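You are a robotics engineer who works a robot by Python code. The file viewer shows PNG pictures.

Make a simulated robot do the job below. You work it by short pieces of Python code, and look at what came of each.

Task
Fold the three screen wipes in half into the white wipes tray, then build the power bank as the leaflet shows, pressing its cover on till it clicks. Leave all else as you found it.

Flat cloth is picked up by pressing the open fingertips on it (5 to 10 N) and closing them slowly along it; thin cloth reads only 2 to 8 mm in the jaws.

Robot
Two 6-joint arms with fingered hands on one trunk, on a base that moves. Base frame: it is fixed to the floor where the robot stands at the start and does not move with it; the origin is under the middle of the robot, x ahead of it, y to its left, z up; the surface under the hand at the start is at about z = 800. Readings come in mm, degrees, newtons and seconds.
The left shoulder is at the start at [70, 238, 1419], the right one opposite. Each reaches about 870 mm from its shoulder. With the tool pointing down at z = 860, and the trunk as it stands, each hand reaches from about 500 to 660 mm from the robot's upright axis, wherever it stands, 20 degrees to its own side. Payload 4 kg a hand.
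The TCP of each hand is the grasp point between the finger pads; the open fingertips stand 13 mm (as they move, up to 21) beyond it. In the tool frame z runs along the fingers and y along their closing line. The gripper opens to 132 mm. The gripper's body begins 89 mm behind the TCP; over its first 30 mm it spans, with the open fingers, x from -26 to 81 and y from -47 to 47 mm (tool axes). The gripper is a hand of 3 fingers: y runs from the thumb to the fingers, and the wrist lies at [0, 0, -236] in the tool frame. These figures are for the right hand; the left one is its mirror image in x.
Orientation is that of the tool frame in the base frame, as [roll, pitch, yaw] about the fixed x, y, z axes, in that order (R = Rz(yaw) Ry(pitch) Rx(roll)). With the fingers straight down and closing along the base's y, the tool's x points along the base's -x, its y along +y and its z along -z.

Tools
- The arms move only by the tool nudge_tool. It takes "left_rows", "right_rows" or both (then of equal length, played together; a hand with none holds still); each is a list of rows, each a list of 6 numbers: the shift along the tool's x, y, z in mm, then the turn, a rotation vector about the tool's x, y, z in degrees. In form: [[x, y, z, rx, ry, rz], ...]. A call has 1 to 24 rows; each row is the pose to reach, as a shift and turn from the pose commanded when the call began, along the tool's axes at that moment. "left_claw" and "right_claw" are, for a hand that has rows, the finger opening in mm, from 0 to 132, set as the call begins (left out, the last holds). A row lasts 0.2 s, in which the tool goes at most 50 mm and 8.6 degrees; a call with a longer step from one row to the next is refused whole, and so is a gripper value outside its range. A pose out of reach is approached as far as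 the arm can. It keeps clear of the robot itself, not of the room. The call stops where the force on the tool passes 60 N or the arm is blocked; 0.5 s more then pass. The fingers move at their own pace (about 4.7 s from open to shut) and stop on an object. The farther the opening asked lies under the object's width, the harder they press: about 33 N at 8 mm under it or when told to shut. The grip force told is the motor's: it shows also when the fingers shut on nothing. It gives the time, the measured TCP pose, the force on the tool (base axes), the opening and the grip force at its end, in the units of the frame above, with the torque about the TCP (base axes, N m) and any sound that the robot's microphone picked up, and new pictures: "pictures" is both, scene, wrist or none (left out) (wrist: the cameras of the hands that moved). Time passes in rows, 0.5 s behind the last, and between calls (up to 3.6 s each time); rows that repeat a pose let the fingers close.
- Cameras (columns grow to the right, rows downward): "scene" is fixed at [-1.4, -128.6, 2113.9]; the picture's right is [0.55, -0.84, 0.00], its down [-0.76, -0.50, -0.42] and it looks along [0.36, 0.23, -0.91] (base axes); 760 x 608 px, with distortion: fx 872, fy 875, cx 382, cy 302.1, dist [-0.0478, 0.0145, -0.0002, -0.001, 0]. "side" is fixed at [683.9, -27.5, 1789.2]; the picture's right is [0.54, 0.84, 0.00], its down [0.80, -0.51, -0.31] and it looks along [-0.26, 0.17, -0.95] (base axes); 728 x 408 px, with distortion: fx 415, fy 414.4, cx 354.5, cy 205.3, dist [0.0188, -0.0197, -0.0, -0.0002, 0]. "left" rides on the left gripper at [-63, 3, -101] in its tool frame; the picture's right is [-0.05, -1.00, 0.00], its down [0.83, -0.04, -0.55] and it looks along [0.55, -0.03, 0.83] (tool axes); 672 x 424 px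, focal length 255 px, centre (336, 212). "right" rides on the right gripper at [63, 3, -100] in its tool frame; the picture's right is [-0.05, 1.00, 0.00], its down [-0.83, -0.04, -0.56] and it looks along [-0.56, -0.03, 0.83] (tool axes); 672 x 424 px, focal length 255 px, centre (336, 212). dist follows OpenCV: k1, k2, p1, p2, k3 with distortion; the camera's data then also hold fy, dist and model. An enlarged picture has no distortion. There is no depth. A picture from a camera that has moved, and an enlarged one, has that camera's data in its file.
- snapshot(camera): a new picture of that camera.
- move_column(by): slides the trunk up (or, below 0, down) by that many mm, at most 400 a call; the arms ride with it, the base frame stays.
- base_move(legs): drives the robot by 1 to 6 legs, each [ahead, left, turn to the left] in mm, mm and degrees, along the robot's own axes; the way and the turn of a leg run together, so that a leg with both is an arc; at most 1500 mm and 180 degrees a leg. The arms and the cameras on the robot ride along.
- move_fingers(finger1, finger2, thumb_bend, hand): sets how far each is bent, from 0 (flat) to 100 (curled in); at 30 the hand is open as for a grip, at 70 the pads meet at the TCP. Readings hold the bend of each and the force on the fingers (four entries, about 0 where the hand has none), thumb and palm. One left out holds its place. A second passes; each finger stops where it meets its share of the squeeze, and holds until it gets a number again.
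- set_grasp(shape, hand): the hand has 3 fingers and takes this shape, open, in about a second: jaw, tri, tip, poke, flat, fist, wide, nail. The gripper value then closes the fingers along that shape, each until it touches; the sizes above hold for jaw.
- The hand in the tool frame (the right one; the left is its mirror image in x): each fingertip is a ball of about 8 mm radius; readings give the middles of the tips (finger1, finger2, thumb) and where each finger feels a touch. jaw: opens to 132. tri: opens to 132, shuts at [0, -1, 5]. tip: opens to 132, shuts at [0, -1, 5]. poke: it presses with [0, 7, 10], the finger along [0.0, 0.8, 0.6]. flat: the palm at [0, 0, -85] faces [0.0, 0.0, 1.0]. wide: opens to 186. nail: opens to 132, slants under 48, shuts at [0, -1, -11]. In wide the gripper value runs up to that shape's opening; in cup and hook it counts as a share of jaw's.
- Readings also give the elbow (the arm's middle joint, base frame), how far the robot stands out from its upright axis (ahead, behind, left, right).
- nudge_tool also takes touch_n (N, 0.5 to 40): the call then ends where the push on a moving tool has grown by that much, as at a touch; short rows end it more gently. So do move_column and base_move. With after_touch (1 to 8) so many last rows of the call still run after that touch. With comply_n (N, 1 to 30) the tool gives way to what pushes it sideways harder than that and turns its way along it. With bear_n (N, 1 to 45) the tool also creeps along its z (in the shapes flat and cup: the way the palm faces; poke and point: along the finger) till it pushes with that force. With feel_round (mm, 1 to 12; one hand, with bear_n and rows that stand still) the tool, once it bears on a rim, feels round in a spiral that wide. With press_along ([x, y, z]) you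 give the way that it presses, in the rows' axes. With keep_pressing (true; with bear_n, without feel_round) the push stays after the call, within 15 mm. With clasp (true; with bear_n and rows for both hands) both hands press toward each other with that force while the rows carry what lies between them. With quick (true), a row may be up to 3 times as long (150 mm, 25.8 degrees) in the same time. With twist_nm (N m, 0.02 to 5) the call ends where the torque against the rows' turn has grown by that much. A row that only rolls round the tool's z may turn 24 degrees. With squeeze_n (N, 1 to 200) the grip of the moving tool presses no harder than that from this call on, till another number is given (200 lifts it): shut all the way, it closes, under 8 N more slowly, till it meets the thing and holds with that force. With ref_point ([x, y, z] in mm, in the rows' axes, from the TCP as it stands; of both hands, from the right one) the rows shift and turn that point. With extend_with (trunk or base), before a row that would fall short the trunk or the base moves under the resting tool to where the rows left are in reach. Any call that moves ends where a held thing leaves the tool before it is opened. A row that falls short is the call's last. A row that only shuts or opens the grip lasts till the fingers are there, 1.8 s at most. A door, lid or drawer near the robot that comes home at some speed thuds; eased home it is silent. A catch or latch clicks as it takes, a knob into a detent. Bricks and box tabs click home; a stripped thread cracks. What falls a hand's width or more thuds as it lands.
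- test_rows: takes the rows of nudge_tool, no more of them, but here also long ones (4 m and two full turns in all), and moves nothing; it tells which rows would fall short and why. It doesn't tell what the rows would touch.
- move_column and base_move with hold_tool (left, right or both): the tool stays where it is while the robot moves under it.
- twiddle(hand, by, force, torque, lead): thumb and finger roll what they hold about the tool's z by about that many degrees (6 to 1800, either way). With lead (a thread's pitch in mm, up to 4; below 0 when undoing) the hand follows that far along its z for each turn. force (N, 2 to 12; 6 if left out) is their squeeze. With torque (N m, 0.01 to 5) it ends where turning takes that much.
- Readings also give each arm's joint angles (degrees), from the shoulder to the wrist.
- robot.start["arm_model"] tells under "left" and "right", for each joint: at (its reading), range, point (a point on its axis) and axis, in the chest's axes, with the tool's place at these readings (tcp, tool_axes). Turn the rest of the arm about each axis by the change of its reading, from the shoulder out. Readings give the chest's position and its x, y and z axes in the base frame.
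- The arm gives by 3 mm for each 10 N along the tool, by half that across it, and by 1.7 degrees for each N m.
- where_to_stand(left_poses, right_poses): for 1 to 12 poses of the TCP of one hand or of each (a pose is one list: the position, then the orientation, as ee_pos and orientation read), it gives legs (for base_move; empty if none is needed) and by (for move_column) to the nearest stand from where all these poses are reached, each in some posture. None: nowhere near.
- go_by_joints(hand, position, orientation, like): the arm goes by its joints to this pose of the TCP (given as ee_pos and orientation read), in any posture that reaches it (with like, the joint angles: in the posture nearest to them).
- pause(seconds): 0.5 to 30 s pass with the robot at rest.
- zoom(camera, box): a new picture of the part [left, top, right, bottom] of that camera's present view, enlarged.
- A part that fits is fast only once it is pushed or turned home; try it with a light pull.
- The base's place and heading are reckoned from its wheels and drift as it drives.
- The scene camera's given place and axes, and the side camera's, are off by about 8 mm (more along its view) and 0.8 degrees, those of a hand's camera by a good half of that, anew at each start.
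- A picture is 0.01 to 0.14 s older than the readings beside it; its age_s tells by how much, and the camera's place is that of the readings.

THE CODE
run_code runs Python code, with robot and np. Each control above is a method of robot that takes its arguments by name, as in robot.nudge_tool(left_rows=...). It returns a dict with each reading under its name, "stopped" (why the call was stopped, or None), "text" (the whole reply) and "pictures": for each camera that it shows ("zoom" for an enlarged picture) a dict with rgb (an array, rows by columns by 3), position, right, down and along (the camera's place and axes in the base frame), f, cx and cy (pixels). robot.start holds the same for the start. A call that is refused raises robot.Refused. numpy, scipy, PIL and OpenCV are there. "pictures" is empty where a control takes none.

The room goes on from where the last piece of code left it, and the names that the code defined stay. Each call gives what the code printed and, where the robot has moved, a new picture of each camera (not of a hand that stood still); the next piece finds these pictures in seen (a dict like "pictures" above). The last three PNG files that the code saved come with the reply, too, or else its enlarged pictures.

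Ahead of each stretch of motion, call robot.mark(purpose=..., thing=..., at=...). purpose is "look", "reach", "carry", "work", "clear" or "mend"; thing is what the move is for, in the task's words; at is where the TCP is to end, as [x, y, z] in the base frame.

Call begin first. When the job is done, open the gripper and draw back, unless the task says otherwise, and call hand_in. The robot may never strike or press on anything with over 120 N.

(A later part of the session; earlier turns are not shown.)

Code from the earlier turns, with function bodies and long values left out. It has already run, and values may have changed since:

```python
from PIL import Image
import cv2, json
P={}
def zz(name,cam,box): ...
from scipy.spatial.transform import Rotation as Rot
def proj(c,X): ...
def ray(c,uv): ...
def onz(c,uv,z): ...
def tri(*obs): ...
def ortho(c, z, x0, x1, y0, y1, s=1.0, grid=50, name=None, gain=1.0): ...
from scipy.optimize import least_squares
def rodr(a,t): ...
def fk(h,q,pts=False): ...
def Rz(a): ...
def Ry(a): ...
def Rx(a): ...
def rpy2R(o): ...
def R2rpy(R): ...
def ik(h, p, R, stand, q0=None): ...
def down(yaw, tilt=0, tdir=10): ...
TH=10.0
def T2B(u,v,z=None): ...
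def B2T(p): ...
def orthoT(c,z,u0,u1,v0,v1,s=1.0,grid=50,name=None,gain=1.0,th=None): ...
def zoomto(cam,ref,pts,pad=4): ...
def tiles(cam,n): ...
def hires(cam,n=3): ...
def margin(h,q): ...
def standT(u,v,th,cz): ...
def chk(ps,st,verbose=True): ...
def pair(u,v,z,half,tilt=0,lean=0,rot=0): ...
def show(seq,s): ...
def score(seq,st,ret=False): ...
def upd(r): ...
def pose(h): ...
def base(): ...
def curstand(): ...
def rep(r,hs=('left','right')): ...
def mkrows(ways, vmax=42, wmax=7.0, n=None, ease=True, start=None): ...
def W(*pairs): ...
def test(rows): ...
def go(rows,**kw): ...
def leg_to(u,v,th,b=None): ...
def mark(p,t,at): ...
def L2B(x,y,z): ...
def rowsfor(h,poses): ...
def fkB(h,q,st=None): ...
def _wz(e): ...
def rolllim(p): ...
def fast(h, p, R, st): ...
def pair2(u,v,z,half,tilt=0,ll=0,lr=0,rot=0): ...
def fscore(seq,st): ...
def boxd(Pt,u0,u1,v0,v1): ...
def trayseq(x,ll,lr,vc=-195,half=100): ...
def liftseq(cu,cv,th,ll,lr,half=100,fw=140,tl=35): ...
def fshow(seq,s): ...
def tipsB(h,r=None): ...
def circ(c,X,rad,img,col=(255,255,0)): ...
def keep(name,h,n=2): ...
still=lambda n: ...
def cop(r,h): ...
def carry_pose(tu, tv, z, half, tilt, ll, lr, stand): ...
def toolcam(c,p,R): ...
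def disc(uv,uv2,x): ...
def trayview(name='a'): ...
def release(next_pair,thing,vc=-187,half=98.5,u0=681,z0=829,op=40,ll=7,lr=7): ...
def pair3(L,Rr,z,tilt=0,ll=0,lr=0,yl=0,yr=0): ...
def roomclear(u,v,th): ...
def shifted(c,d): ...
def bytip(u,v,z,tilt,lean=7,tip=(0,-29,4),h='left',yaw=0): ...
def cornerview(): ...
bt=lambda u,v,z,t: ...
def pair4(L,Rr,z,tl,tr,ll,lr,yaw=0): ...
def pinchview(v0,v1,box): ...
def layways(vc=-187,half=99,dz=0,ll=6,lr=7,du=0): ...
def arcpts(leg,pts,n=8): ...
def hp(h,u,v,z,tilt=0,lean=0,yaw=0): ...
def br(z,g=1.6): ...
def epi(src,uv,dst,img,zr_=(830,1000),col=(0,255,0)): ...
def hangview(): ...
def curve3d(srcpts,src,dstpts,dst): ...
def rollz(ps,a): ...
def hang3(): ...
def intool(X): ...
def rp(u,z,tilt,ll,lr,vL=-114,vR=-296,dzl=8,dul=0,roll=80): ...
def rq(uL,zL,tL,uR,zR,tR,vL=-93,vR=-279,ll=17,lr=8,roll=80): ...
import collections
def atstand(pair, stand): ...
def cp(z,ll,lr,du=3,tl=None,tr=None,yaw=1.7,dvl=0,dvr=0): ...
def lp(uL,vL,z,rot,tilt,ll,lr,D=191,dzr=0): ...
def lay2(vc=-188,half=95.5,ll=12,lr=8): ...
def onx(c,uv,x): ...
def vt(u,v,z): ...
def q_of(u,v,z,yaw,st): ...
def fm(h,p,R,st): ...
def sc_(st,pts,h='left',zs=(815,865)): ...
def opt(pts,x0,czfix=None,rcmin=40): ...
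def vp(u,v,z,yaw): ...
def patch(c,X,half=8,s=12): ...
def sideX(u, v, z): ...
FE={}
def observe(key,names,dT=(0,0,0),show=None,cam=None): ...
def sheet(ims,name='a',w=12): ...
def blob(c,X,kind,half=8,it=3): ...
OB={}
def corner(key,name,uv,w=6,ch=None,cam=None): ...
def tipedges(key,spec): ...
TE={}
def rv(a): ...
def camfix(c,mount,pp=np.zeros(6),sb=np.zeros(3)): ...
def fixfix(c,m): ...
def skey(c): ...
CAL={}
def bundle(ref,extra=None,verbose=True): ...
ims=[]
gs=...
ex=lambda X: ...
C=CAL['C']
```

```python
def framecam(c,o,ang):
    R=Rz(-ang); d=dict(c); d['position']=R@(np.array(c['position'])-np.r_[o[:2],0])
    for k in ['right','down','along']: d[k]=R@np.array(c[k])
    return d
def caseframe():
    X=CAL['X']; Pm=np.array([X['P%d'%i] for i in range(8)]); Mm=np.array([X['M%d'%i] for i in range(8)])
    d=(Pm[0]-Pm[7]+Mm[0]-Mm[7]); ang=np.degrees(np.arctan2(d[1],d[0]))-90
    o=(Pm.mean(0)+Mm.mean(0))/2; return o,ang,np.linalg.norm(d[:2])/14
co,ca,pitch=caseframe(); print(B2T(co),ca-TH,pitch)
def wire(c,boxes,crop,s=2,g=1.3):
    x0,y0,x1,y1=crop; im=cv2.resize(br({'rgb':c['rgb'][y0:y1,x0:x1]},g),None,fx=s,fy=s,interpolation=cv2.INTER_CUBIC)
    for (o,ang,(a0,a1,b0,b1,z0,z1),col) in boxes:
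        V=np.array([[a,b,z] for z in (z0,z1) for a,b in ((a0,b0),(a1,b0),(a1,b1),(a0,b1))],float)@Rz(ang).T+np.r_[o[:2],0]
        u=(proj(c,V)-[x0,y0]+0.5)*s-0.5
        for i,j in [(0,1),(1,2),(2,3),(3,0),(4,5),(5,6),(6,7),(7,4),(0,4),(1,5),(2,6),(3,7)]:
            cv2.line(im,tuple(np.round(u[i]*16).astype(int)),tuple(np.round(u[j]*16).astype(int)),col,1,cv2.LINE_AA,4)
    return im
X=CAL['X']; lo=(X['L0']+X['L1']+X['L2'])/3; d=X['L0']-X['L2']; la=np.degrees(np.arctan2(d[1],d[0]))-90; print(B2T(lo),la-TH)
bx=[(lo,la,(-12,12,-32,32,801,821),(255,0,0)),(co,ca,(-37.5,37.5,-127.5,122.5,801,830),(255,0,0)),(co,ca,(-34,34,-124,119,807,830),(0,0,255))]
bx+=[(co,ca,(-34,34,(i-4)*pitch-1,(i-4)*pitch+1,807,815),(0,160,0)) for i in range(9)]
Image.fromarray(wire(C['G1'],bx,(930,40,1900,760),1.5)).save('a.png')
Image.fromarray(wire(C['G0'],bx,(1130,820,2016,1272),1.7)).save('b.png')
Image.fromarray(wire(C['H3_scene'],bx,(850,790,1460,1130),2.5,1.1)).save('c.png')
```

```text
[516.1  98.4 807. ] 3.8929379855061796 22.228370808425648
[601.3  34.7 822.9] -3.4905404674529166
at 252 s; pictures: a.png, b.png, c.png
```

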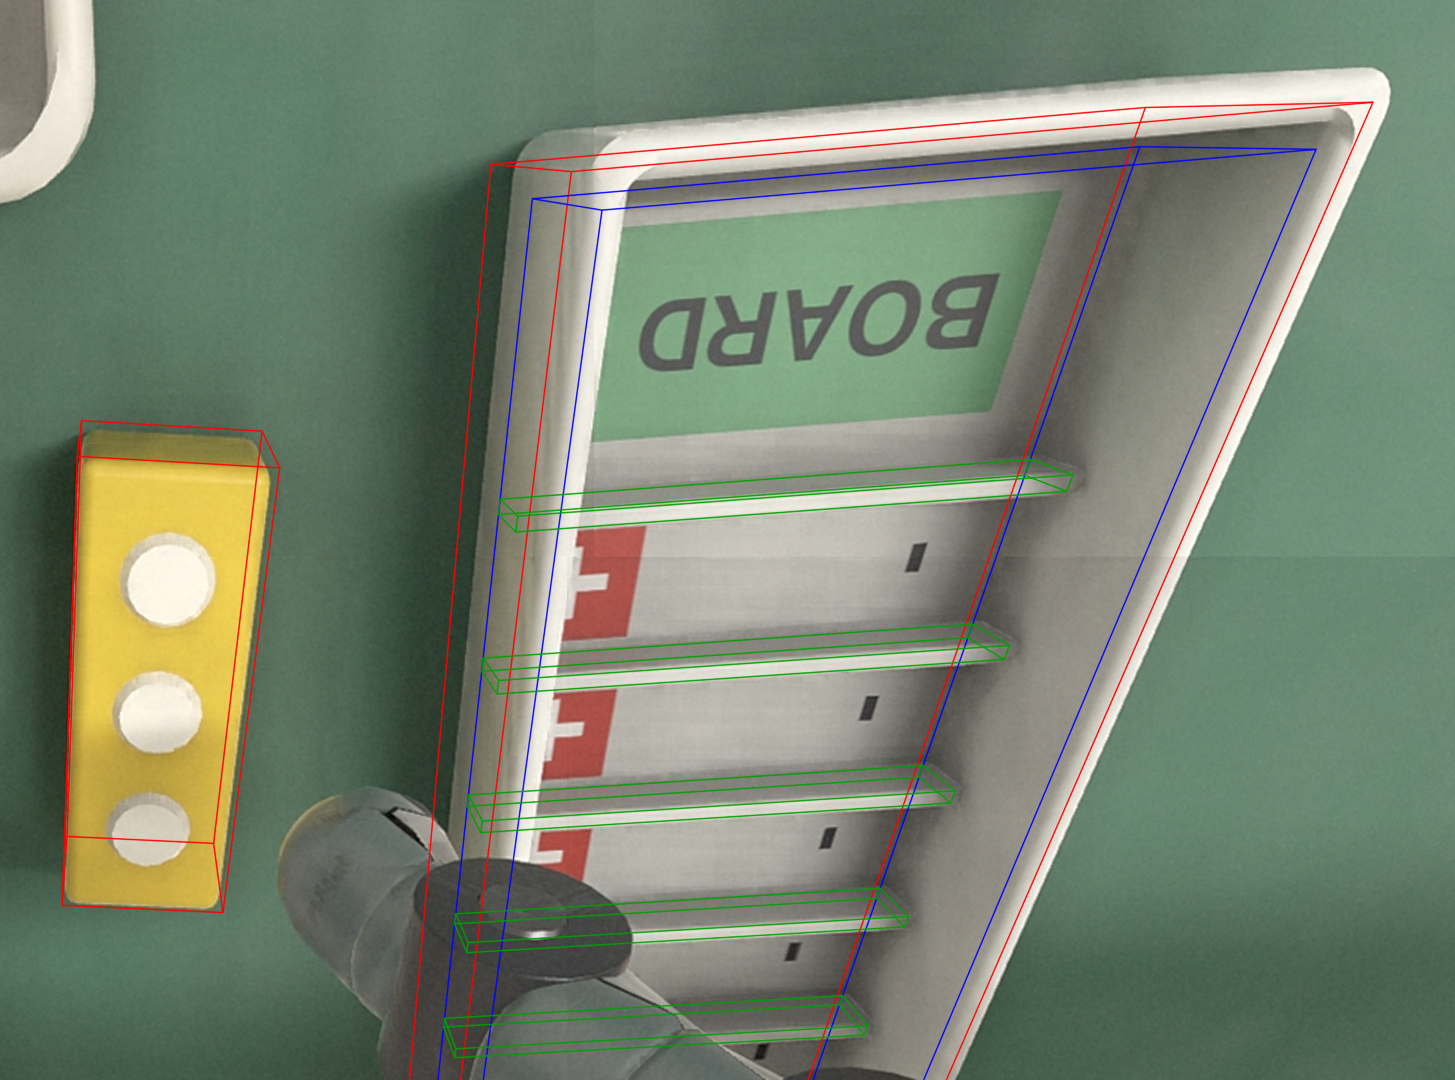

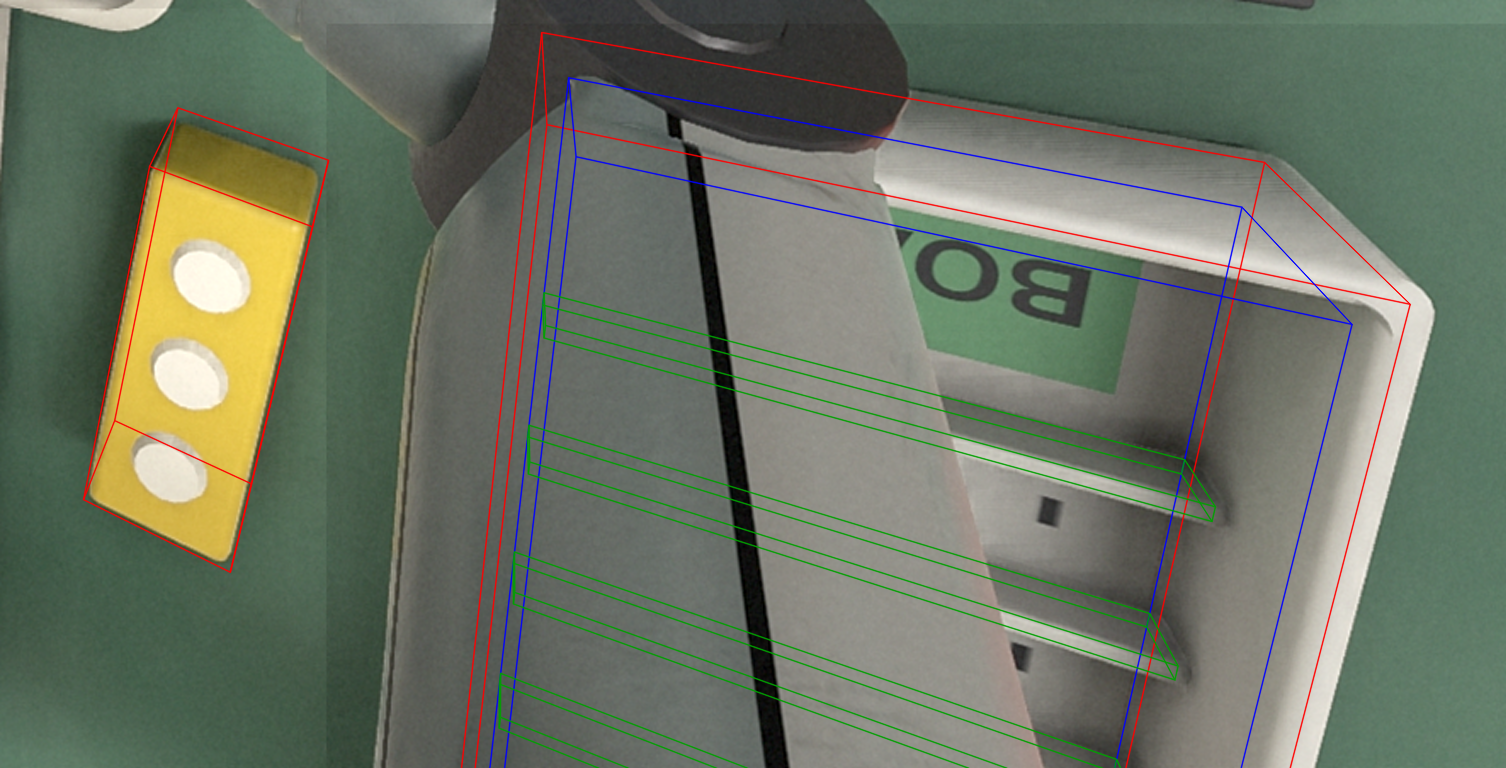

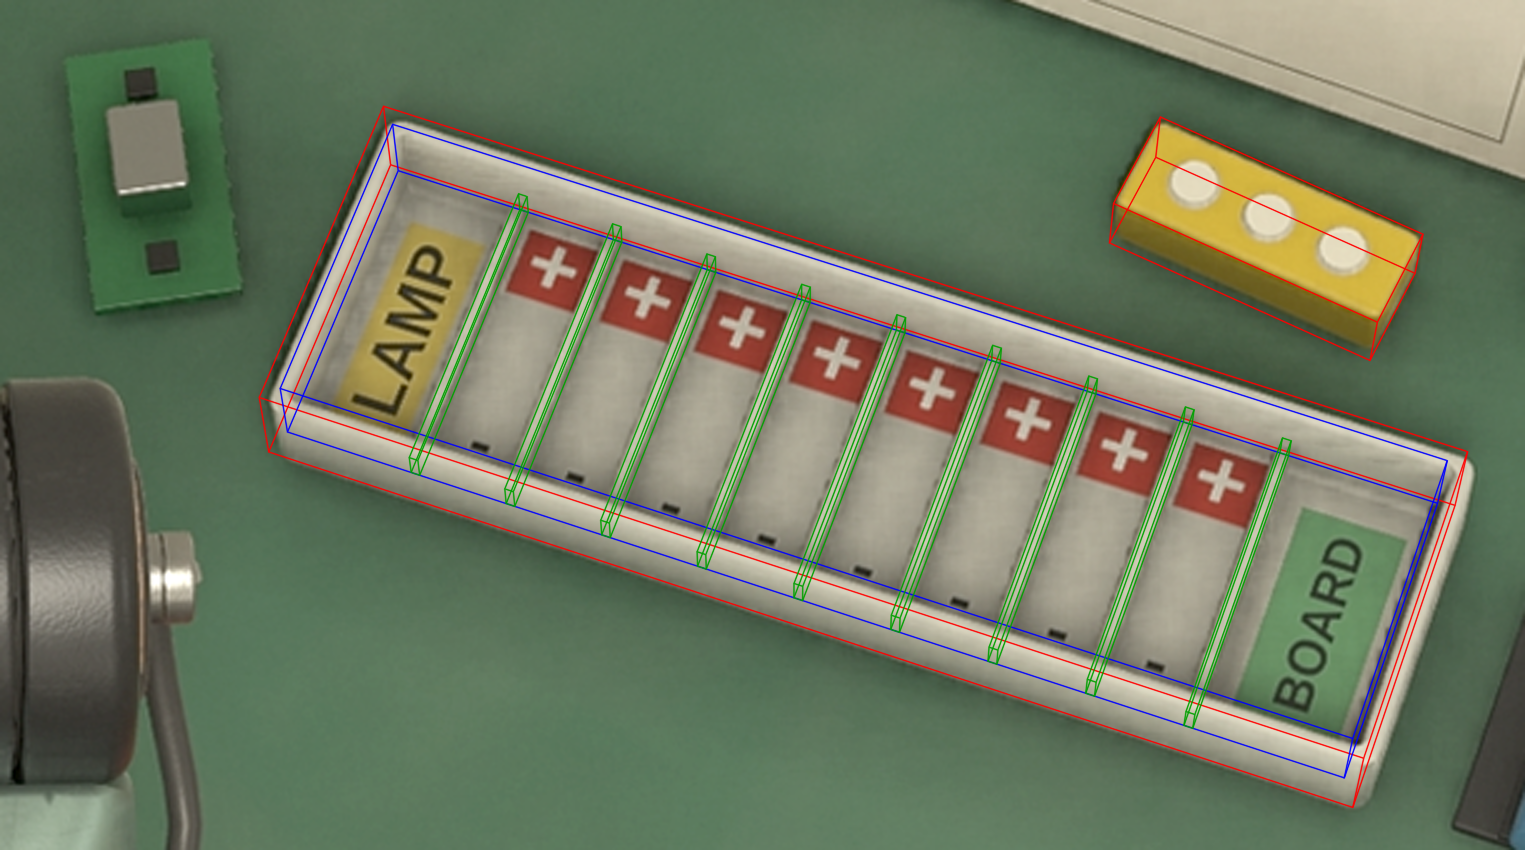

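```python
def prof(c,o,ang,axis,rng,span,z):
    t=np.arange(rng[0],rng[1],0.1); s=np.linspace(*span,25)
    T_,S_=np.meshgrid(t,s); L=np.stack([T_,S_,0*T_] if axis==0 else [S_,T_,0*T_],-1)@Rz(ang).T+np.r_[o[:2],z]
    u=proj(c,L).astype(np.float32); im=cv2.remap(np.ascontiguousarray(c['rgb']),u[...,0],u[...,1],cv2.INTER_LINEAR).astype(float)
    return t,im
def edges(t,im,n=8,th=1.0):
    p=im.mean(0); g=np.linalg.norm(np.gradient(cv2.GaussianBlur(p[None],(0,0),1.5)[0],axis=0),axis=1)
    from scipy.signal import find_peaks
    i,_=find_peaks(g,height=th,distance=6); i=sorted(sorted(i,key=lambda j:-g[j])[:n]); return [(round(t[j],1),int(g[j]*10)) for j in i]
rows_=[]
def strip(k,axis,rng,span,z=830,o=None,ang=None,c=None):
    c=c or CAL['C'][k]; o=co if o is None else o; ang=ca if ang is None else ang
    t,im=prof(c,o,ang,axis,rng,span,z); cp_=Rz(-ang)@(np.array(c['position'])-np.r_[o[:2],0])
    print(k,'ab'[axis],'cam',cp_[[axis,2]].round(),edges(t,im,12))
    I=cv2.resize(br({'rgb':im},1.1),(1300,70),interpolation=cv2.INTER_LINEAR)
    for x in range(int(np.ceil(rng[0]/5))*5,int(rng[1]),5):
        q=int((x-rng[0])/(rng[1]-rng[0])*1300); cv2.line(I,(q,60),(q,69),(255,0,0)); cv2.putText(I,str(x),(q+2,68),0,0.35,(255,0,0))
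    cv2.putText(I,k,(2,12),0,0.4,(0,0,255)); rows_.append(I)
strip('G1',0,(-55,50),(-108,-100)); strip('G1',0,(-55,50),(-82,-74)); strip('G0',0,(-55,50),(-108,-100))
strip('H3_scene',0,(-55,50),(-112,-96)); strip('H3_scene',0,(-55,50),(92,106)); strip('H3_side',0,(-55,50),(-112,-96)); strip('H3_side',0,(-55,50),(92,106))
strip('G1',1,(-145,-65),(-15,5)); strip('G0',1,(-145,-65),(-22,-10)); strip('H3_scene',1,(-145,-65),(-22,-5)); strip('H3_side',1,(-145,-65),(-15,5))
strip('H3_scene',1,(60,140),(-22,-5)); strip('H3_side',1,(60,140),(-15,5)); strip('G1',1,(60,140),(5,20))
Image.fromarray(np.vstack(rows_)).save('a.png')
```

```text
G1 a cam [ 81. 962.] [(np.float64(-39.2), 404), (np.float64(-38.6), 23), (np.float64(-37.6), 46), (np.float64(-36.0), 56), (np.float64(-13.0), 13), (np.float64(-10.9), 40), (np.float64(31.8), 250), (np.float64(33.9), 45), (np.float64(35.0), 61), (np.float64(40.1), 14), (np.float64(40.9), 13), (np.float64(43.2), 111)]
G1 a cam [ 81. 962.] [(np.float64(-39.1), 364), (np.float64(-38.5), 27), (np.float64(-37.5), 37), (np.float64(-35.8), 53), (np.float64(-23.5), 15), (np.float64(-22.6), 14), (np.float64(24.1), 67), (np.float64(30.8), 17), (np.float64(31.8), 306), (np.float64(35.0), 62), (np.float64(40.8), 14), (np.float64(43.2), 109)]
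G0 a cam [  49. 1008.] [(np.float64(-47.8), 72), (np.float64(-39.3), 382), (np.float64(-37.2), 28), (np.float64(-35.9), 66), (np.float64(-28.5), 22), (np.float64(-27.8), 17), (np.float64(-5.1), 21), (np.float64(-4.2), 21), (np.float64(15.9), 72), (np.float64(16.5), 68), (np.float64(18.1), 51), (np.float64(48.9), 49)]
H3_scene a cam [-552. 2118.] [(np.float64(-49.2), 67), (np.float64(-38.9), 30), (np.float64(-37.0), 30), (np.float64(-35.5), 161), (np.float64(-16.0), 30), (np.float64(-6.1), 42), (np.float64(-4.5), 29), (np.float64(2.1), 43), (np.float64(3.7), 32), (np.float64(13.3), 66), (np.float64(32.4), 39), (np.float64(35.8), 177)]
H3_scene a cam [-552. 2118.] [(np.float64(-49.2), 50), (np.float64(-35.6), 122), (np.float64(-31.8), 77), (np.float64(-29.7), 79), (np.float64(-11.9), 103), (np.float64(-10.2), 73), (np.float64(-3.3), 74), (np.float64(-1.6), 108), (np.float64(0.5), 101), (np.float64(2.6), 69), (np.float64(8.7), 39), (np.float64(35.6), 158)]
H3_side a cam [ 134. 1791.] [(np.float64(-39.2), 195), (np.float64(-36.1), 63), (np.float64(-33.5), 34), (np.float64(-31.5), 59), (np.float64(-12.5), 21), (np.float64(6.6), 26), (np.float64(14.8), 30), (np.float64(25.8), 45), (np.float64(31.8), 112), (np.float64(35.1), 56), (np.float64(37.1), 29), (np.float64(38.3), 136)]
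H3_side a cam [ 134. 1791.] [(np.float64(-39.0), 175), (np.float64(-36.0), 54), (np.float64(-31.2), 47), (np.float64(-18.5), 39), (np.float64(-16.5), 51), (np.float64(1.1), 59), (np.float64(11.5), 74), (np.float64(13.4), 62), (np.float64(15.5), 37), (np.float64(32.0), 115), (np.float64(35.1), 46), (np.float64(38.6), 141)]
G1 b cam [-134.  962.] [(np.float64(-141.5), 65), (np.float64(-131.0), 182), (np.float64(-130.4), 132), (np.float64(-126.3), 287), (np.float64(-124.1), 54), (np.float64(-122.4), 71), (np.float64(-115.4), 56), (np.float64(-101.9), 80), (np.float64(-94.8), 163), (np.float64(-92.4), 135), (np.float64(-74.8), 144), (np.float64(-72.4), 140)]
G0 b cam [-215. 1008.] [(np.float64(-140.7), 84), (np.float64(-129.9), 40), (np.float64(-128.9), 37), (np.float64(-126.3), 241), (np.float64(-123.7), 46), (np.float64(-122.5), 31), (np.float64(-116.7), 48), (np.float64(-109.7), 54), (np.float64(-99.8), 113), (np.float64(-97.3), 150), (np.float64(-79.4), 77), (np.float64(-76.8), 126)]
H3_scene b cam [-180. 2118.] [(np.float64(-131.5), 115), (np.float64(-130.4), 75), (np.float64(-126.2), 177), (np.float64(-123.6), 77), (np.float64(-121.5), 69), (np.float64(-113.3), 60), (np.float64(-97.9), 73), (np.float64(-91.3), 130), (np.float64(-88.8), 133), (np.float64(-69.4), 112), (np.float64(-66.8), 134), (np.float64(-65.7), 58)]
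H3_side b cam [-248. 1791.] [(np.float64(-133.3), 67), (np.float64(-130.3), 57), (np.float64(-126.4), 120), (np.float64(-124.9), 60), (np.float64(-123.1), 48), (np.float64(-115.1), 42), (np.float64(-107.5), 40), (np.float64(-99.8), 47), (np.float64(-92.8), 109), (np.float64(-90.4), 53), (np.float64(-70.9), 116), (np.float64(-68.5), 66)]
H3_scene b cam [-180. 2118.] [(np.float64(62.5), 121), (np.float64(65.0), 99), (np.float64(66.2), 29), (np.float64(84.5), 117), (np.float64(87.0), 110), (np.float64(88.1), 31), (np.float64(93.0), 62), (np.float64(95.6), 38), (np.float64(97.2), 39), (np.float64(103.3), 50), (np.float64(116.5), 37), (np.float64(120.2), 191)]
H3_side b cam [-248. 1791.] [(np.float64(60.4), 105), (np.float64(62.7), 49), (np.float64(79.5), 29), (np.float64(82.2), 91), (np.float64(84.7), 60), (np.float64(89.7), 58), (np.float64(91.1), 33), (np.float64(92.5), 24), (np.float64(99.9), 35), (np.float64(107.0), 25), (np.float64(116.3), 40), (np.float64(119.6), 133)]
G1 b cam [-134.  962.] [(np.float64(65.0), 85), (np.float64(67.6), 142), (np.float64(72.1), 67), (np.float64(75.1), 32), (np.float64(77.5), 15), (np.float64(78.8), 25), (np.float64(79.8), 17), (np.float64(115.9), 30), (np.float64(119.9), 158), (np.float64(121.3), 20), (np.float64(136.5), 13), (np.float64(137.2), 10)]
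at 252 s; pictures: a.png
```

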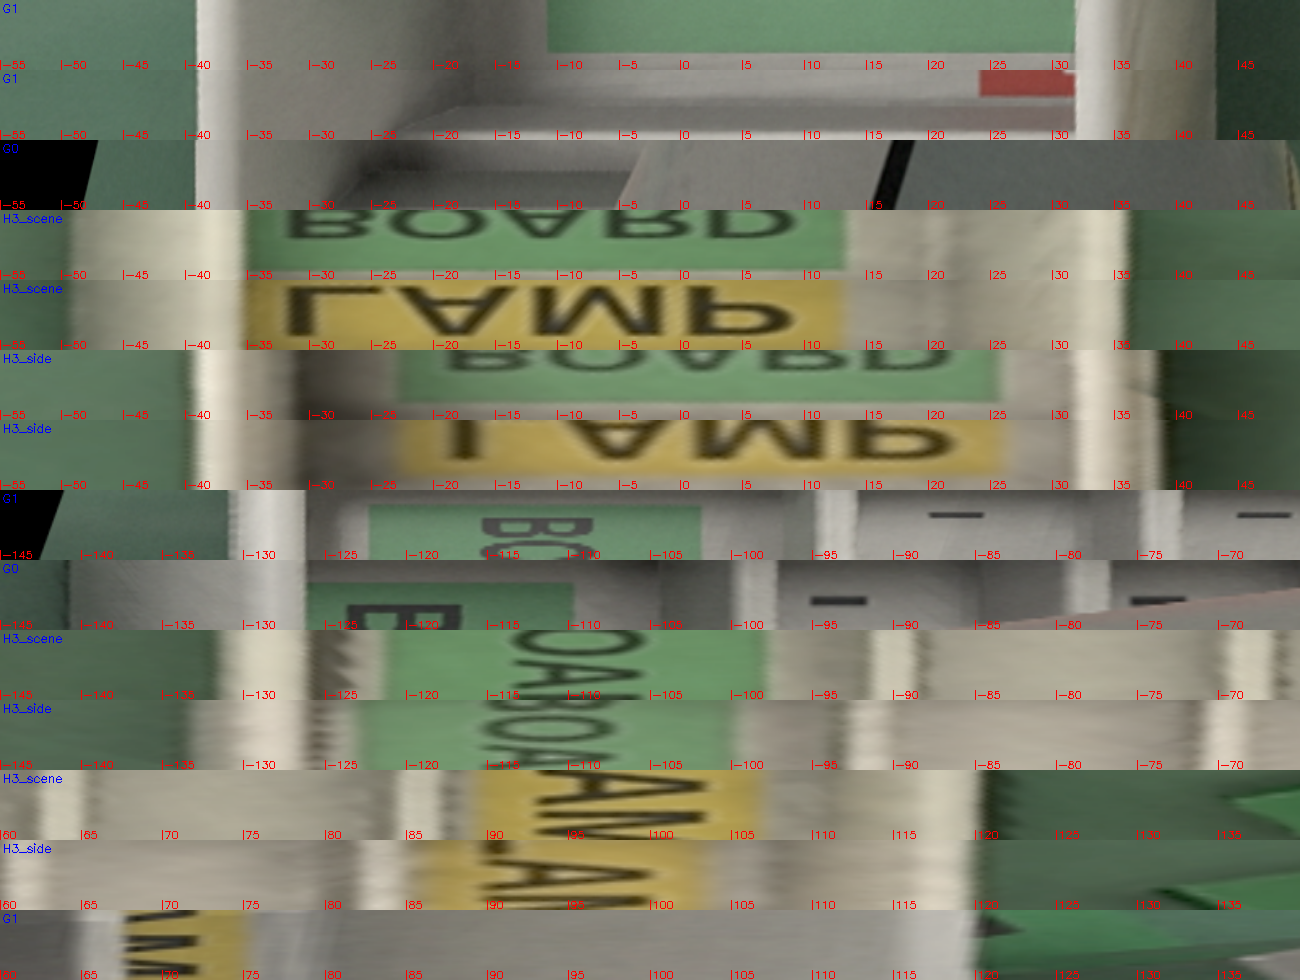

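```python
tg=vp(601.4,34.7,821.2,-3.5)
rows,ab=mkrows({'left':[vp(601.6,34.7,842,-3.5),tg]},vmax=16); print(len(rows['left']))
mark('reach','power bank lamp',tg[0])
r=go(rows,squeeze_n=15)
c=keep('G2','left',3); Image.fromarray(cv2.resize(br(c,1.3),None,fx=0.7,fy=0.7,interpolation=cv2.INTER_AREA)).save('a.png')
if not r['stopped'] and np.linalg.norm(r['left_wrist_force'])<3:
    r=go({'left':still(1)},left_claw=8); print(r['left_fingertips'])
```

```text
4
t 254.1 stopped None base [-54.4, -246.4, -10.0] chest z 1299.5
  left pos [585.6, 137.7, 821.2] T [600.6  33.9 821.2] ori [179.8, -0.2, 96.5] F [0.2, -0.1, 0.2] w 34.0 g 0.1 ff [0.1, 0.0, 0.0, 0.0, 0.1, 0.0] q [35.4, 27.3, 0.0, 52.0, 21.7, -90.2, -0.1]
  | left joints allow a turn about the tool's z of: [170.0, -170.0]
t 255.2 stopped None base [-54.4, -246.4, -10.0] chest z 1299.5
  left pos [585.4, 137.6, 821.0] T [600.4  33.9 821. ] ori [179.8, -0.2, 96.5] F [0.4, 0.0, 0.2] w 21.4 g 14.6 ff [6.2, 6.2, 0.1, 0.1, 12.2, 0.0] q [35.4, 27.2, 0.0, 52.0, 21.7, -90.2, -0.1]
  | left joints allow a turn about the tool's z of: [170.0, -170.0]
[[-12.2, 16.5, 5.4], [12.3, 16.7, 4.7], [0.5, -18.0, 3.4]]
at 255 s; pictures: scene, left, side, a.png
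```

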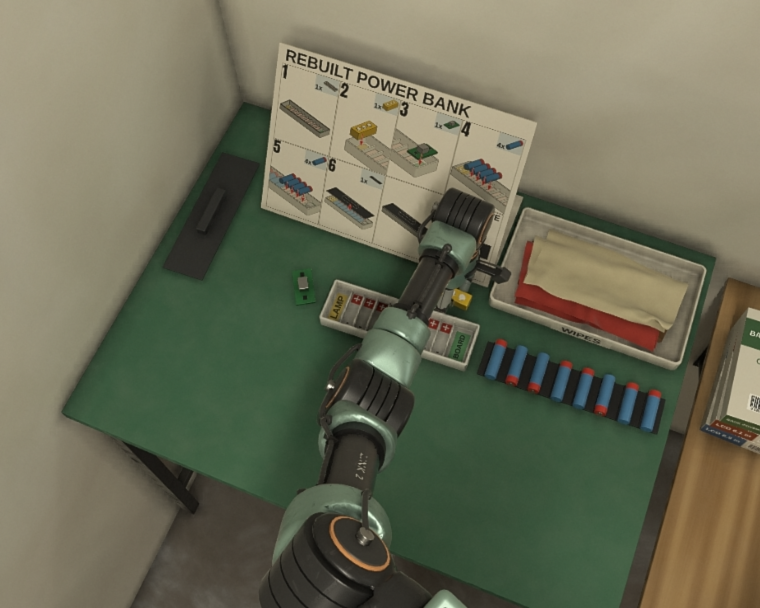

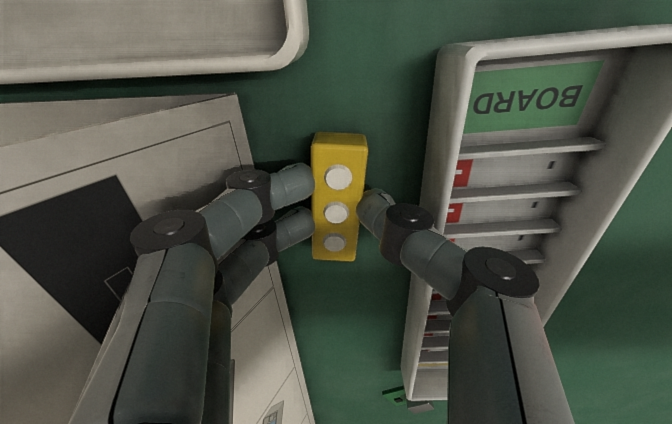

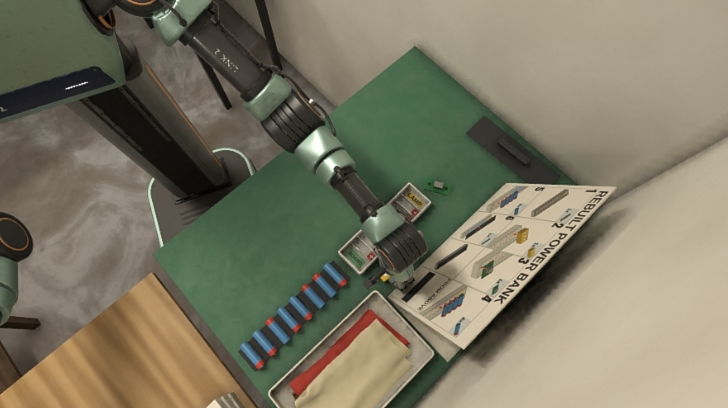

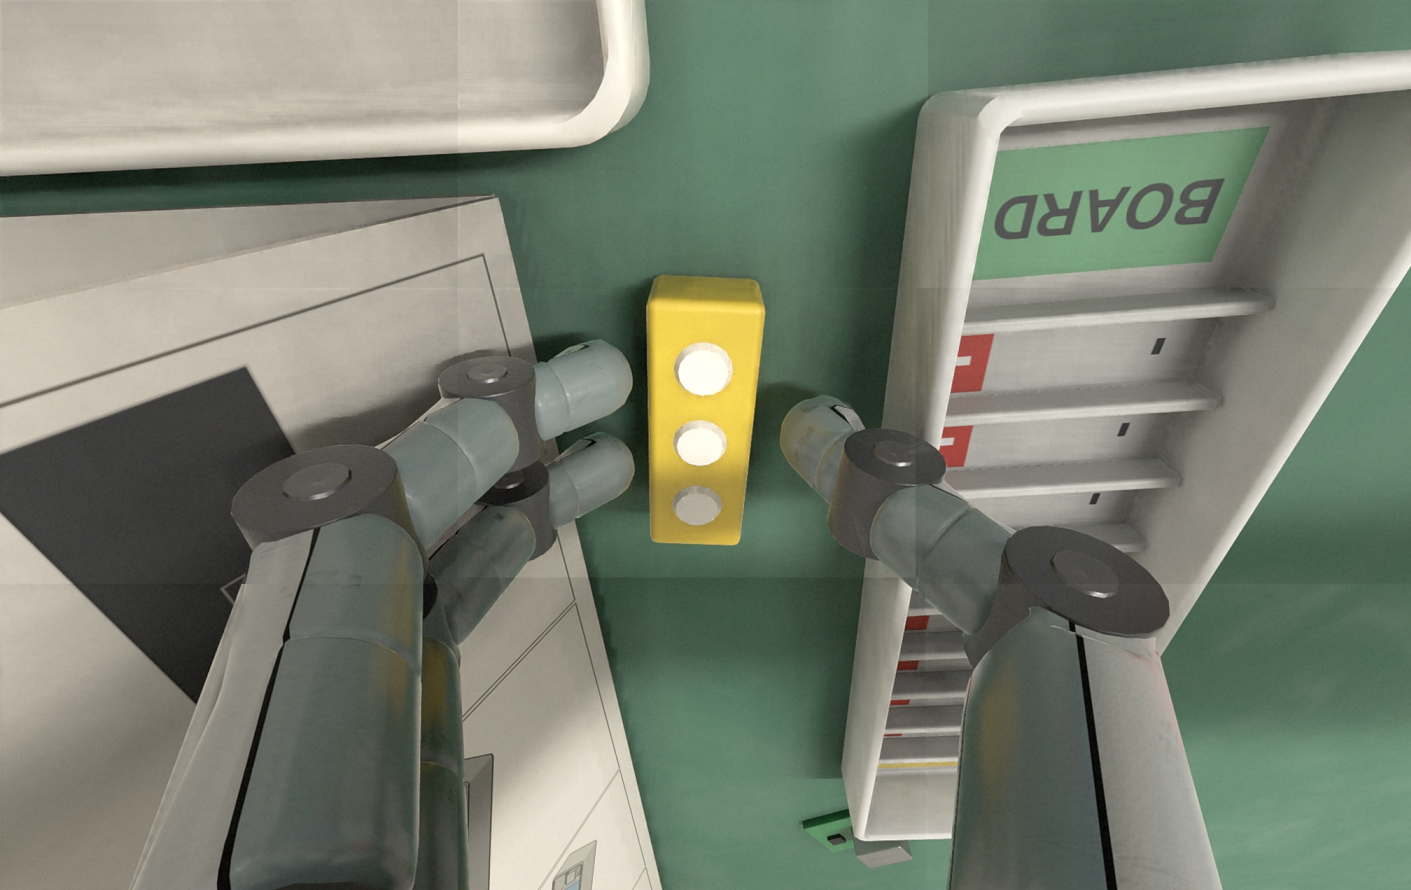

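```python
def casept(a,b,z): return Rz(ca)@np.array([a,b,0])+np.r_[co[:2],z]
A0=-1.85
tg=(casept(A0,103.3,855),down(ca-90))
rows,ab=mkrows({'left':[vp(600,37,846,-5),vp(560,115,866,-45),(casept(A0,100,860),down(ca-87)),tg]},vmax=40,wmax=7.5); print(len(rows['left']))
t=robot.test_rows(left_rows=rows['left']); print(t['text'][:100])
if 'every row' in t['text']:
    mark('carry','power bank lamp',casept(A0,103.3,841))
    r=go(rows)
    c=keep('G3','left',3); Image.fromarray(cv2.resize(br(c,1.3),None,fx=0.7,fy=0.7,interpolation=cv2.INTER_AREA)).save('a.png')
```

```text
13
every row is in reach
left fingertips at the last pose, as now bent (base frame): [[457.0, 267.0, 85
t 258.6 stopped None base [-54.4, -246.4, -10.0] chest z 1299.5
  left pos [465.2, 286.2, 855.2] T [507.8 201.1 855.2] ori [179.9, 0.1, 13.9] F [0.1, 0.1, 0.3] w 21.1 g 14.9 ff [6.2, 6.3, 0.0, 0.0, 12.6, 0.1] q [6.5, 56.9, 0.0, 72.0, 56.6, -86.5, -81.3]
  | left joints allow a turn about the tool's z of: [90.0, -250.0]
at 259 s; pictures: scene, left, side, a.png
```

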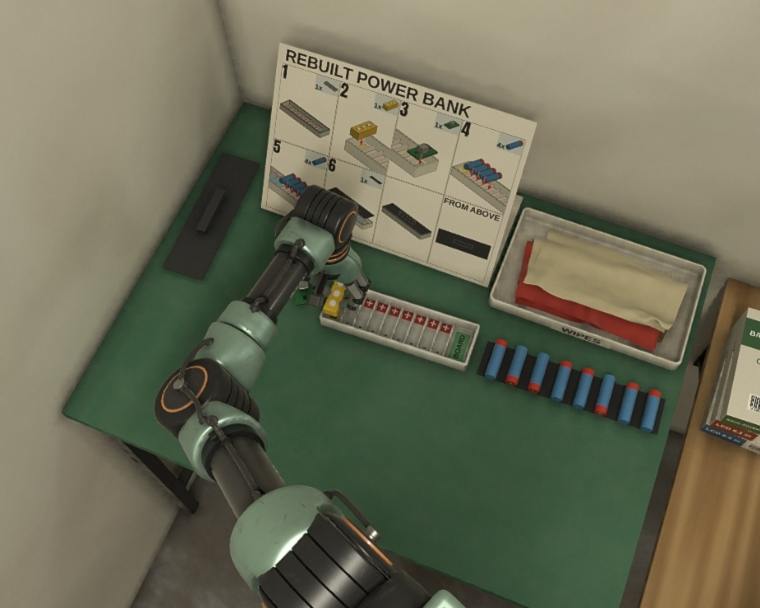

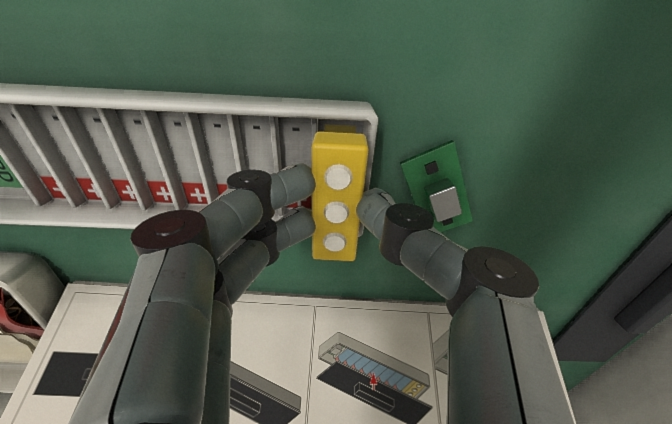

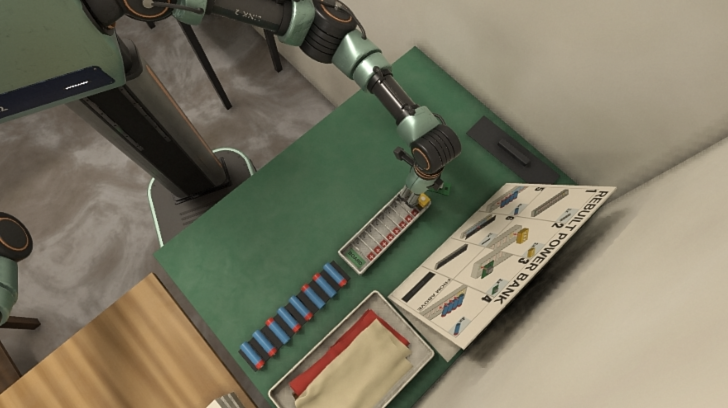

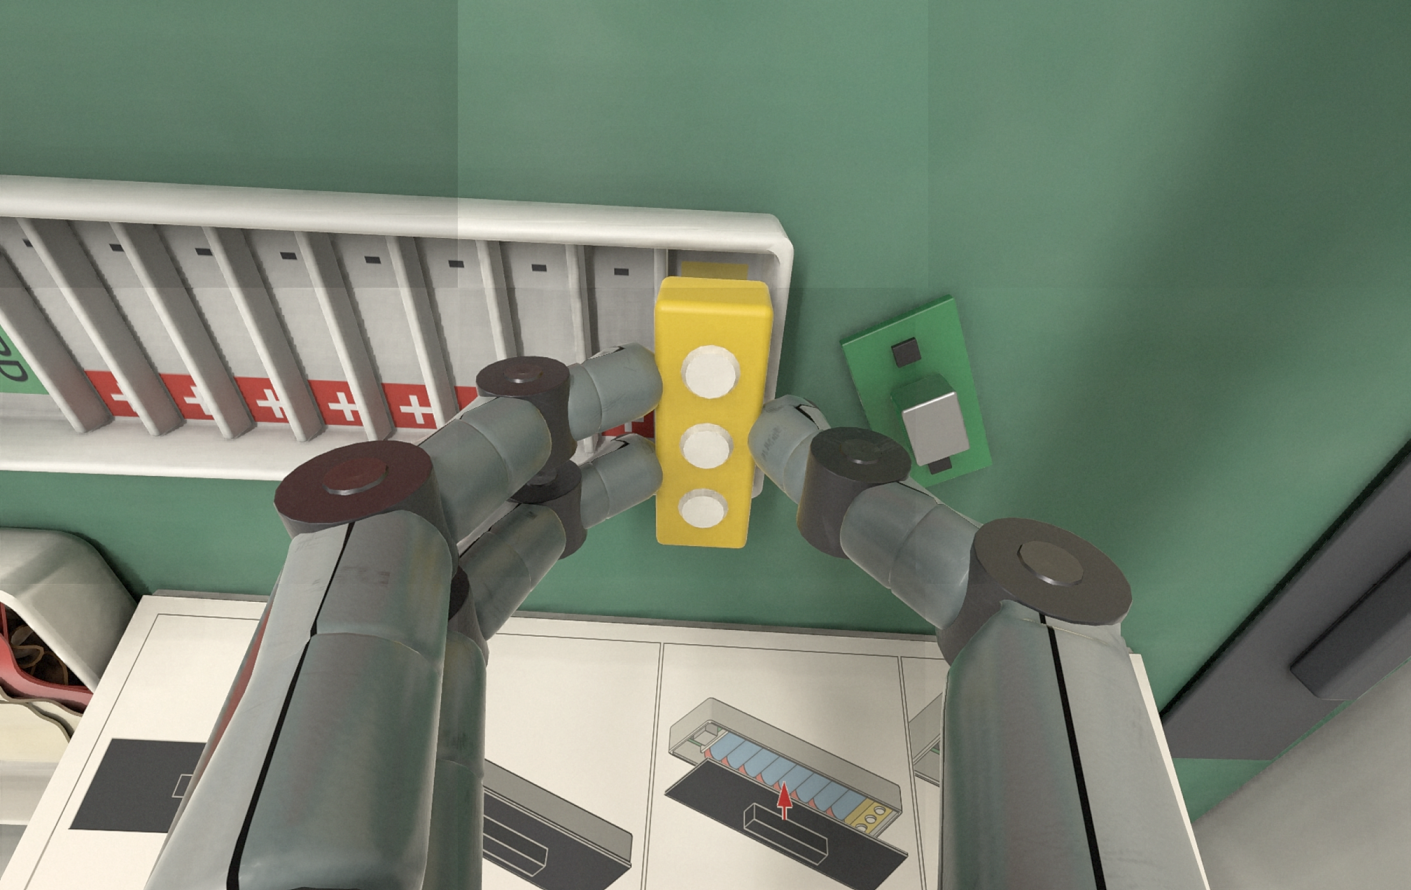

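```python
def obs2(key,names):
    c=camfix(P[key],CAL['m']); ims=[]
    for n in names:
        X=CAL['X'][n]
        if n in FE:
            kind=FE[n][1]; uv,vis=blob(c,X,kind,half={'block':15,'plus':7.5,'dark':5.5}.get(kind,8)); vis=cv2.resize(vis,(110,110)); cv2.putText(vis,key+' '+n,(2,10),0,0.35,(0,255,0),1)
            if uv is not None: OB[key,n]=uv
        else: vis=corner(key,n,proj(c,X[None])[0],w=8,ch=(-1,1,0) if n[0]=='B' else None)
        ims.append(vis)
    return ims
ims=obs2('G2',['L0','L1','L2','M7','M6','M5','RBR','BNL'])+[corner('G2','BNR',(1268/.7,127/.7),w=7,ch=(-1,1,0))]+obs2('G3',['M0','M1','M2','M3','M4','B','RBR','RTR'])
sheet(ims,'b',9)
ex=lambda X:np.array([(X[n][2]-803)/1.5 for n in X if n[0]=='C'])
bundle('G1',ex,verbose=False)
for n in ['CNL','CFL','CNR','B','L0','L1','L2','M0','M7','P0','P7','BNL']: print(n,B2T(CAL['X'][n]).round(2).tolist())
co,ca,pitch=caseframe(); print(B2T(co),ca-TH,pitch)
```

```text
mount [-0.98 -1.74  2.86 -0.24  0.05  0.52] +- [0.58 0.38 0.66 0.12 0.11 0.13]
side [-5.77 -2.58 -2.44  0.68  0.06  0.85] scene [13.73 -9.04 -0.23  1.24  0.5   0.35]
stands [[-3.73 -2.8   0.55]
 [-6.38 -3.55  0.09]
 [-2.48 -6.55  0.69]
 [-2.04 -0.96  0.29]]
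D1_left rms 0.18 7 [ 0.07  0.15  0.28  0.01  0.   -0.02]
D2_left rms 0.14 6 [-0.09 -0.16 -0.   -0.01 -0.03  0.05]
E1_left rms 0.01 1 [-0.02 -0.01  0.02 -0.    0.    0.  ]
E2_left rms 0.11 2 [-0.01 -0.02 -0.22 -0.   -0.03  0.04]
F1_left rms 0.18 10 [-0.01 -0.    0.08  0.04  0.    0.02]
G0 rms 0.19 10 [-0.14 -0.26  0.19  0.03  0.08 -0.13]
G1 rms 0.2 10 [-0.03  0.21 -0.18  0.02  0.05 -0.11]
G2 rms 0.17 9 [ 0.1   0.18 -0.01  0.06 -0.05 -0.12]
G3 rms 1.21 8 [ 0.1  -0.03 -0.2  -0.09  0.08  0.27]
H3_scene rms 0.23 27 
H3_side rms 0.11 26 
CNL [191.38, 496.0, 803.36]
CFL [443.75, 489.64, 803.43]
CNR [188.42, 245.14, 802.69]
B [521.19, 272.02, 817.79]
L0 [602.39, 53.83, 821.96]
L1 [601.22, 35.83, 822.0]
L2 [600.01, 17.91, 822.0]
M0 [488.56, 176.01, 806.42]
M7 [498.43, 20.66, 806.43]
P0 [534.73, 179.04, 806.43]
P7 [544.51, 23.77, 806.43]
BNL [496.06, 2.06, 806.44]
[516.6  99.8 806.4] 3.6208641905939913 22.231459041157176
at 259 s; pictures: b.png
```

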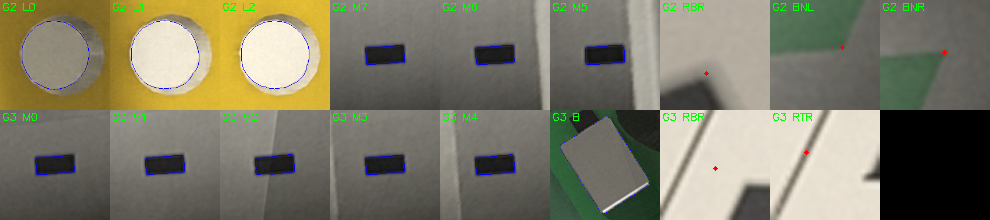

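```python
ims=[corner('G3','RBR',(110/.7,738/.7),w=7),corner('G3','RTR',(69/.7,828/.7),w=7)]
bundle('G1',ex,verbose=False)
for n in ['CNL','CFL','CNR','B','L0','L1','L2','M0','M7','P0','P7','BNL']: print(n,B2T(CAL['X'][n]).round(2).tolist())
co,ca,pitch=caseframe(); print(B2T(co),ca-TH,pitch)
def incase(X): return Rz(-ca)@(np.array(X)-np.r_[co[:2],0])
c=CAL['C']['G3']; zL=CAL['X']['L1'][2]+(P['G3']['tool'][0][2]-821.1)
LL=[]
for uv in [(710/.7,373/.7),(707/.7,447/.7),(702/.7,510/.7)]:
    q,vis=blob(c,onz(c,uv,zL),'lens'); LL.append(incase(onz(c,q,zL))); ims.append(cv2.resize(vis,(110,110)))
LL=np.array(LL); print(LL.round(2).tolist(),np.linalg.norm(LL[2]-LL[0])/2,np.linalg.norm(CAL['X']['L0']-CAL['X']['L2'])/2,np.degrees(np.arctan2(*(LL[2]-LL[0])[1::-1])))
sheet(ims,'b',5)
rows_=[]; zr=CAL['X']['M0'][2]+23
strip('G3',0,(-55,50),(-25,-18),zr); strip('G3',0,(-55,50),(70,80),zr); strip('G3',1,(60,140),(-32,-28),zr); strip('G2',0,(-55,50),(-108,-100),zr); strip('G1',0,(-55,50),(-108,-100),zr); strip('H3_scene',0,(-55,50),(92,106),zr); strip('H3_scene',1,(60,140),(-22,-5),zr)
Image.fromarray(np.vstack(rows_)).save('a.png')
```

```text
mount [-0.72 -1.24  3.32  0.01  0.03  0.55] +- [0.57 0.38 0.66 0.11 0.1  0.13]
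side [-2.03  5.45  0.54  0.2   0.26  0.87] scene [ 5.49 -1.85 -0.88  0.99  0.19  0.2 ]
stands [[-3.4  -3.95  0.62]
 [-6.21 -4.16  0.07]
 [-1.42 -7.97  0.8 ]
 [-1.7  -2.31  0.4 ]]
D1_left rms 0.16 7 [0.12 0.15 0.28 0.01 0.02 0.01]
D2_left rms 0.1 6 [-0.14 -0.16 -0.18 -0.01  0.01  0.03]
E1_left rms 0.01 1 [-0.02 -0.02  0.01 -0.    0.    0.  ]
E2_left rms 0.11 2 [-0.01 -0.03 -0.04  0.   -0.03  0.05]
F1_left rms 0.18 10 [-0.01 -0.01  0.07  0.02 -0.01  0.03]
G0 rms 0.17 10 [-0.16 -0.37  0.21  0.01  0.05 -0.03]
G1 rms 0.2 10 [ 0.09  0.37 -0.2  -0.05  0.01 -0.02]
G2 rms 0.12 9 [ 0.06  0.22 -0.14  0.04 -0.06 -0.05]
G3 rms 0.09 8 [ 0.05 -0.16 -0.09  0.01  0.01 -0.06]
H3_scene rms 0.07 27 
H3_side rms 0.06 26 
CNL [191.44, 495.55, 803.52]
CFL [443.85, 489.4, 802.7]
CNR [187.91, 245.42, 803.49]
B [521.35, 271.81, 818.18]
L0 [602.49, 54.16, 821.32]
L1 [601.33, 36.13, 821.33]
L2 [600.13, 18.25, 821.25]
M0 [488.51, 176.28, 805.97]
M7 [498.2, 20.99, 805.98]
P0 [534.69, 179.32, 805.97]
P7 [544.43, 24.03, 805.98]
BNL [495.82, 2.33, 805.99]
[516.5 100.2 806. ] 3.579236633181921 22.2271866509143
[[-18.18, 101.98, 855.43], [0.36, 101.94, 855.43], [18.55, 102.06, 855.43]] 18.36735618856207 17.989519358453126 0.11769458415205512
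G3 a cam [-66. 953.] [(np.float64(-43.8), 149), (np.float64(-42.7), 26), (np.float64(-39.4), 30), (np.float64(-36.8), 27), (np.float64(-36.0), 59), (np.float64(-35.3), 293), (np.float64(1.7), 40), (np.float64(15.3), 48), (np.float64(19.6), 41), (np.float64(32.0), 28), (np.float64(34.1), 57), (np.float64(35.4), 196)]
G3 a cam [-66. 953.] [(np.float64(-43.8), 151), (np.float64(-42.7), 30), (np.float64(-42.0), 31), (np.float64(-40.4), 39), (np.float64(-39.6), 32), (np.float64(-37.1), 67), (np.float64(-36.1), 82), (np.float64(-35.4), 190), (np.float64(-11.5), 28), (np.float64(15.2), 80), (np.float64(16.3), 41), (np.float64(16.9), 23)]
G3 b cam [ 99. 953.] [(np.float64(60.6), 93), (np.float64(63.9), 94), (np.float64(68.8), 75), (np.float64(71.1), 114), (np.float64(72.8), 101), (np.float64(74.9), 93), (np.float64(79.4), 82), (np.float64(82.7), 79), (np.float64(88.5), 100), (np.float64(91.7), 107), (np.float64(116.9), 49), (np.float64(120.0), 287)]
G2 a cam [ 73. 919.] [(np.float64(-39.0), 89), (np.float64(-37.3), 32), (np.float64(-18.4), 12), (np.float64(-8.4), 13), (np.float64(-6.4), 24), (np.float64(31.9), 276), (np.float64(33.9), 40), (np.float64(35.1), 63), (np.float64(36.5), 17), (np.float64(41.2), 14), (np.float64(42.9), 11), (np.float64(44.1), 109)]
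G1 a cam [ 82. 961.] [(np.float64(-39.0), 416), (np.float64(-38.4), 23), (np.float64(-37.4), 46), (np.float64(-35.8), 56), (np.float64(-12.8), 13), (np.float64(-10.7), 41), (np.float64(32.0), 245), (np.float64(34.1), 45), (np.float64(35.1), 61), (np.float64(40.3), 14), (np.float64(42.0), 13), (np.float64(43.3), 112)]
H3_scene a cam [-548. 2113.] [(np.float64(-49.0), 50), (np.float64(-35.4), 122), (np.float64(-31.6), 78), (np.float64(-29.5), 78), (np.float64(-11.8), 104), (np.float64(-10.1), 73), (np.float64(-3.2), 74), (np.float64(-1.4), 110), (np.float64(0.6), 101), (np.float64(2.7), 68), (np.float64(8.9), 38), (np.float64(35.7), 158)]
H3_scene b cam [-195. 2113.] [(np.float64(62.2), 120), (np.float64(64.7), 100), (np.float64(65.9), 29), (np.float64(84.2), 117), (np.float64(86.7), 110), (np.float64(87.9), 31), (np.float64(92.8), 63), (np.float64(95.3), 37), (np.float64(96.9), 37), (np.float64(103.0), 50), (np.float64(116.3), 37), (np.float64(120.0), 190)]
at 259 s; pictures: b.png, a.png
```

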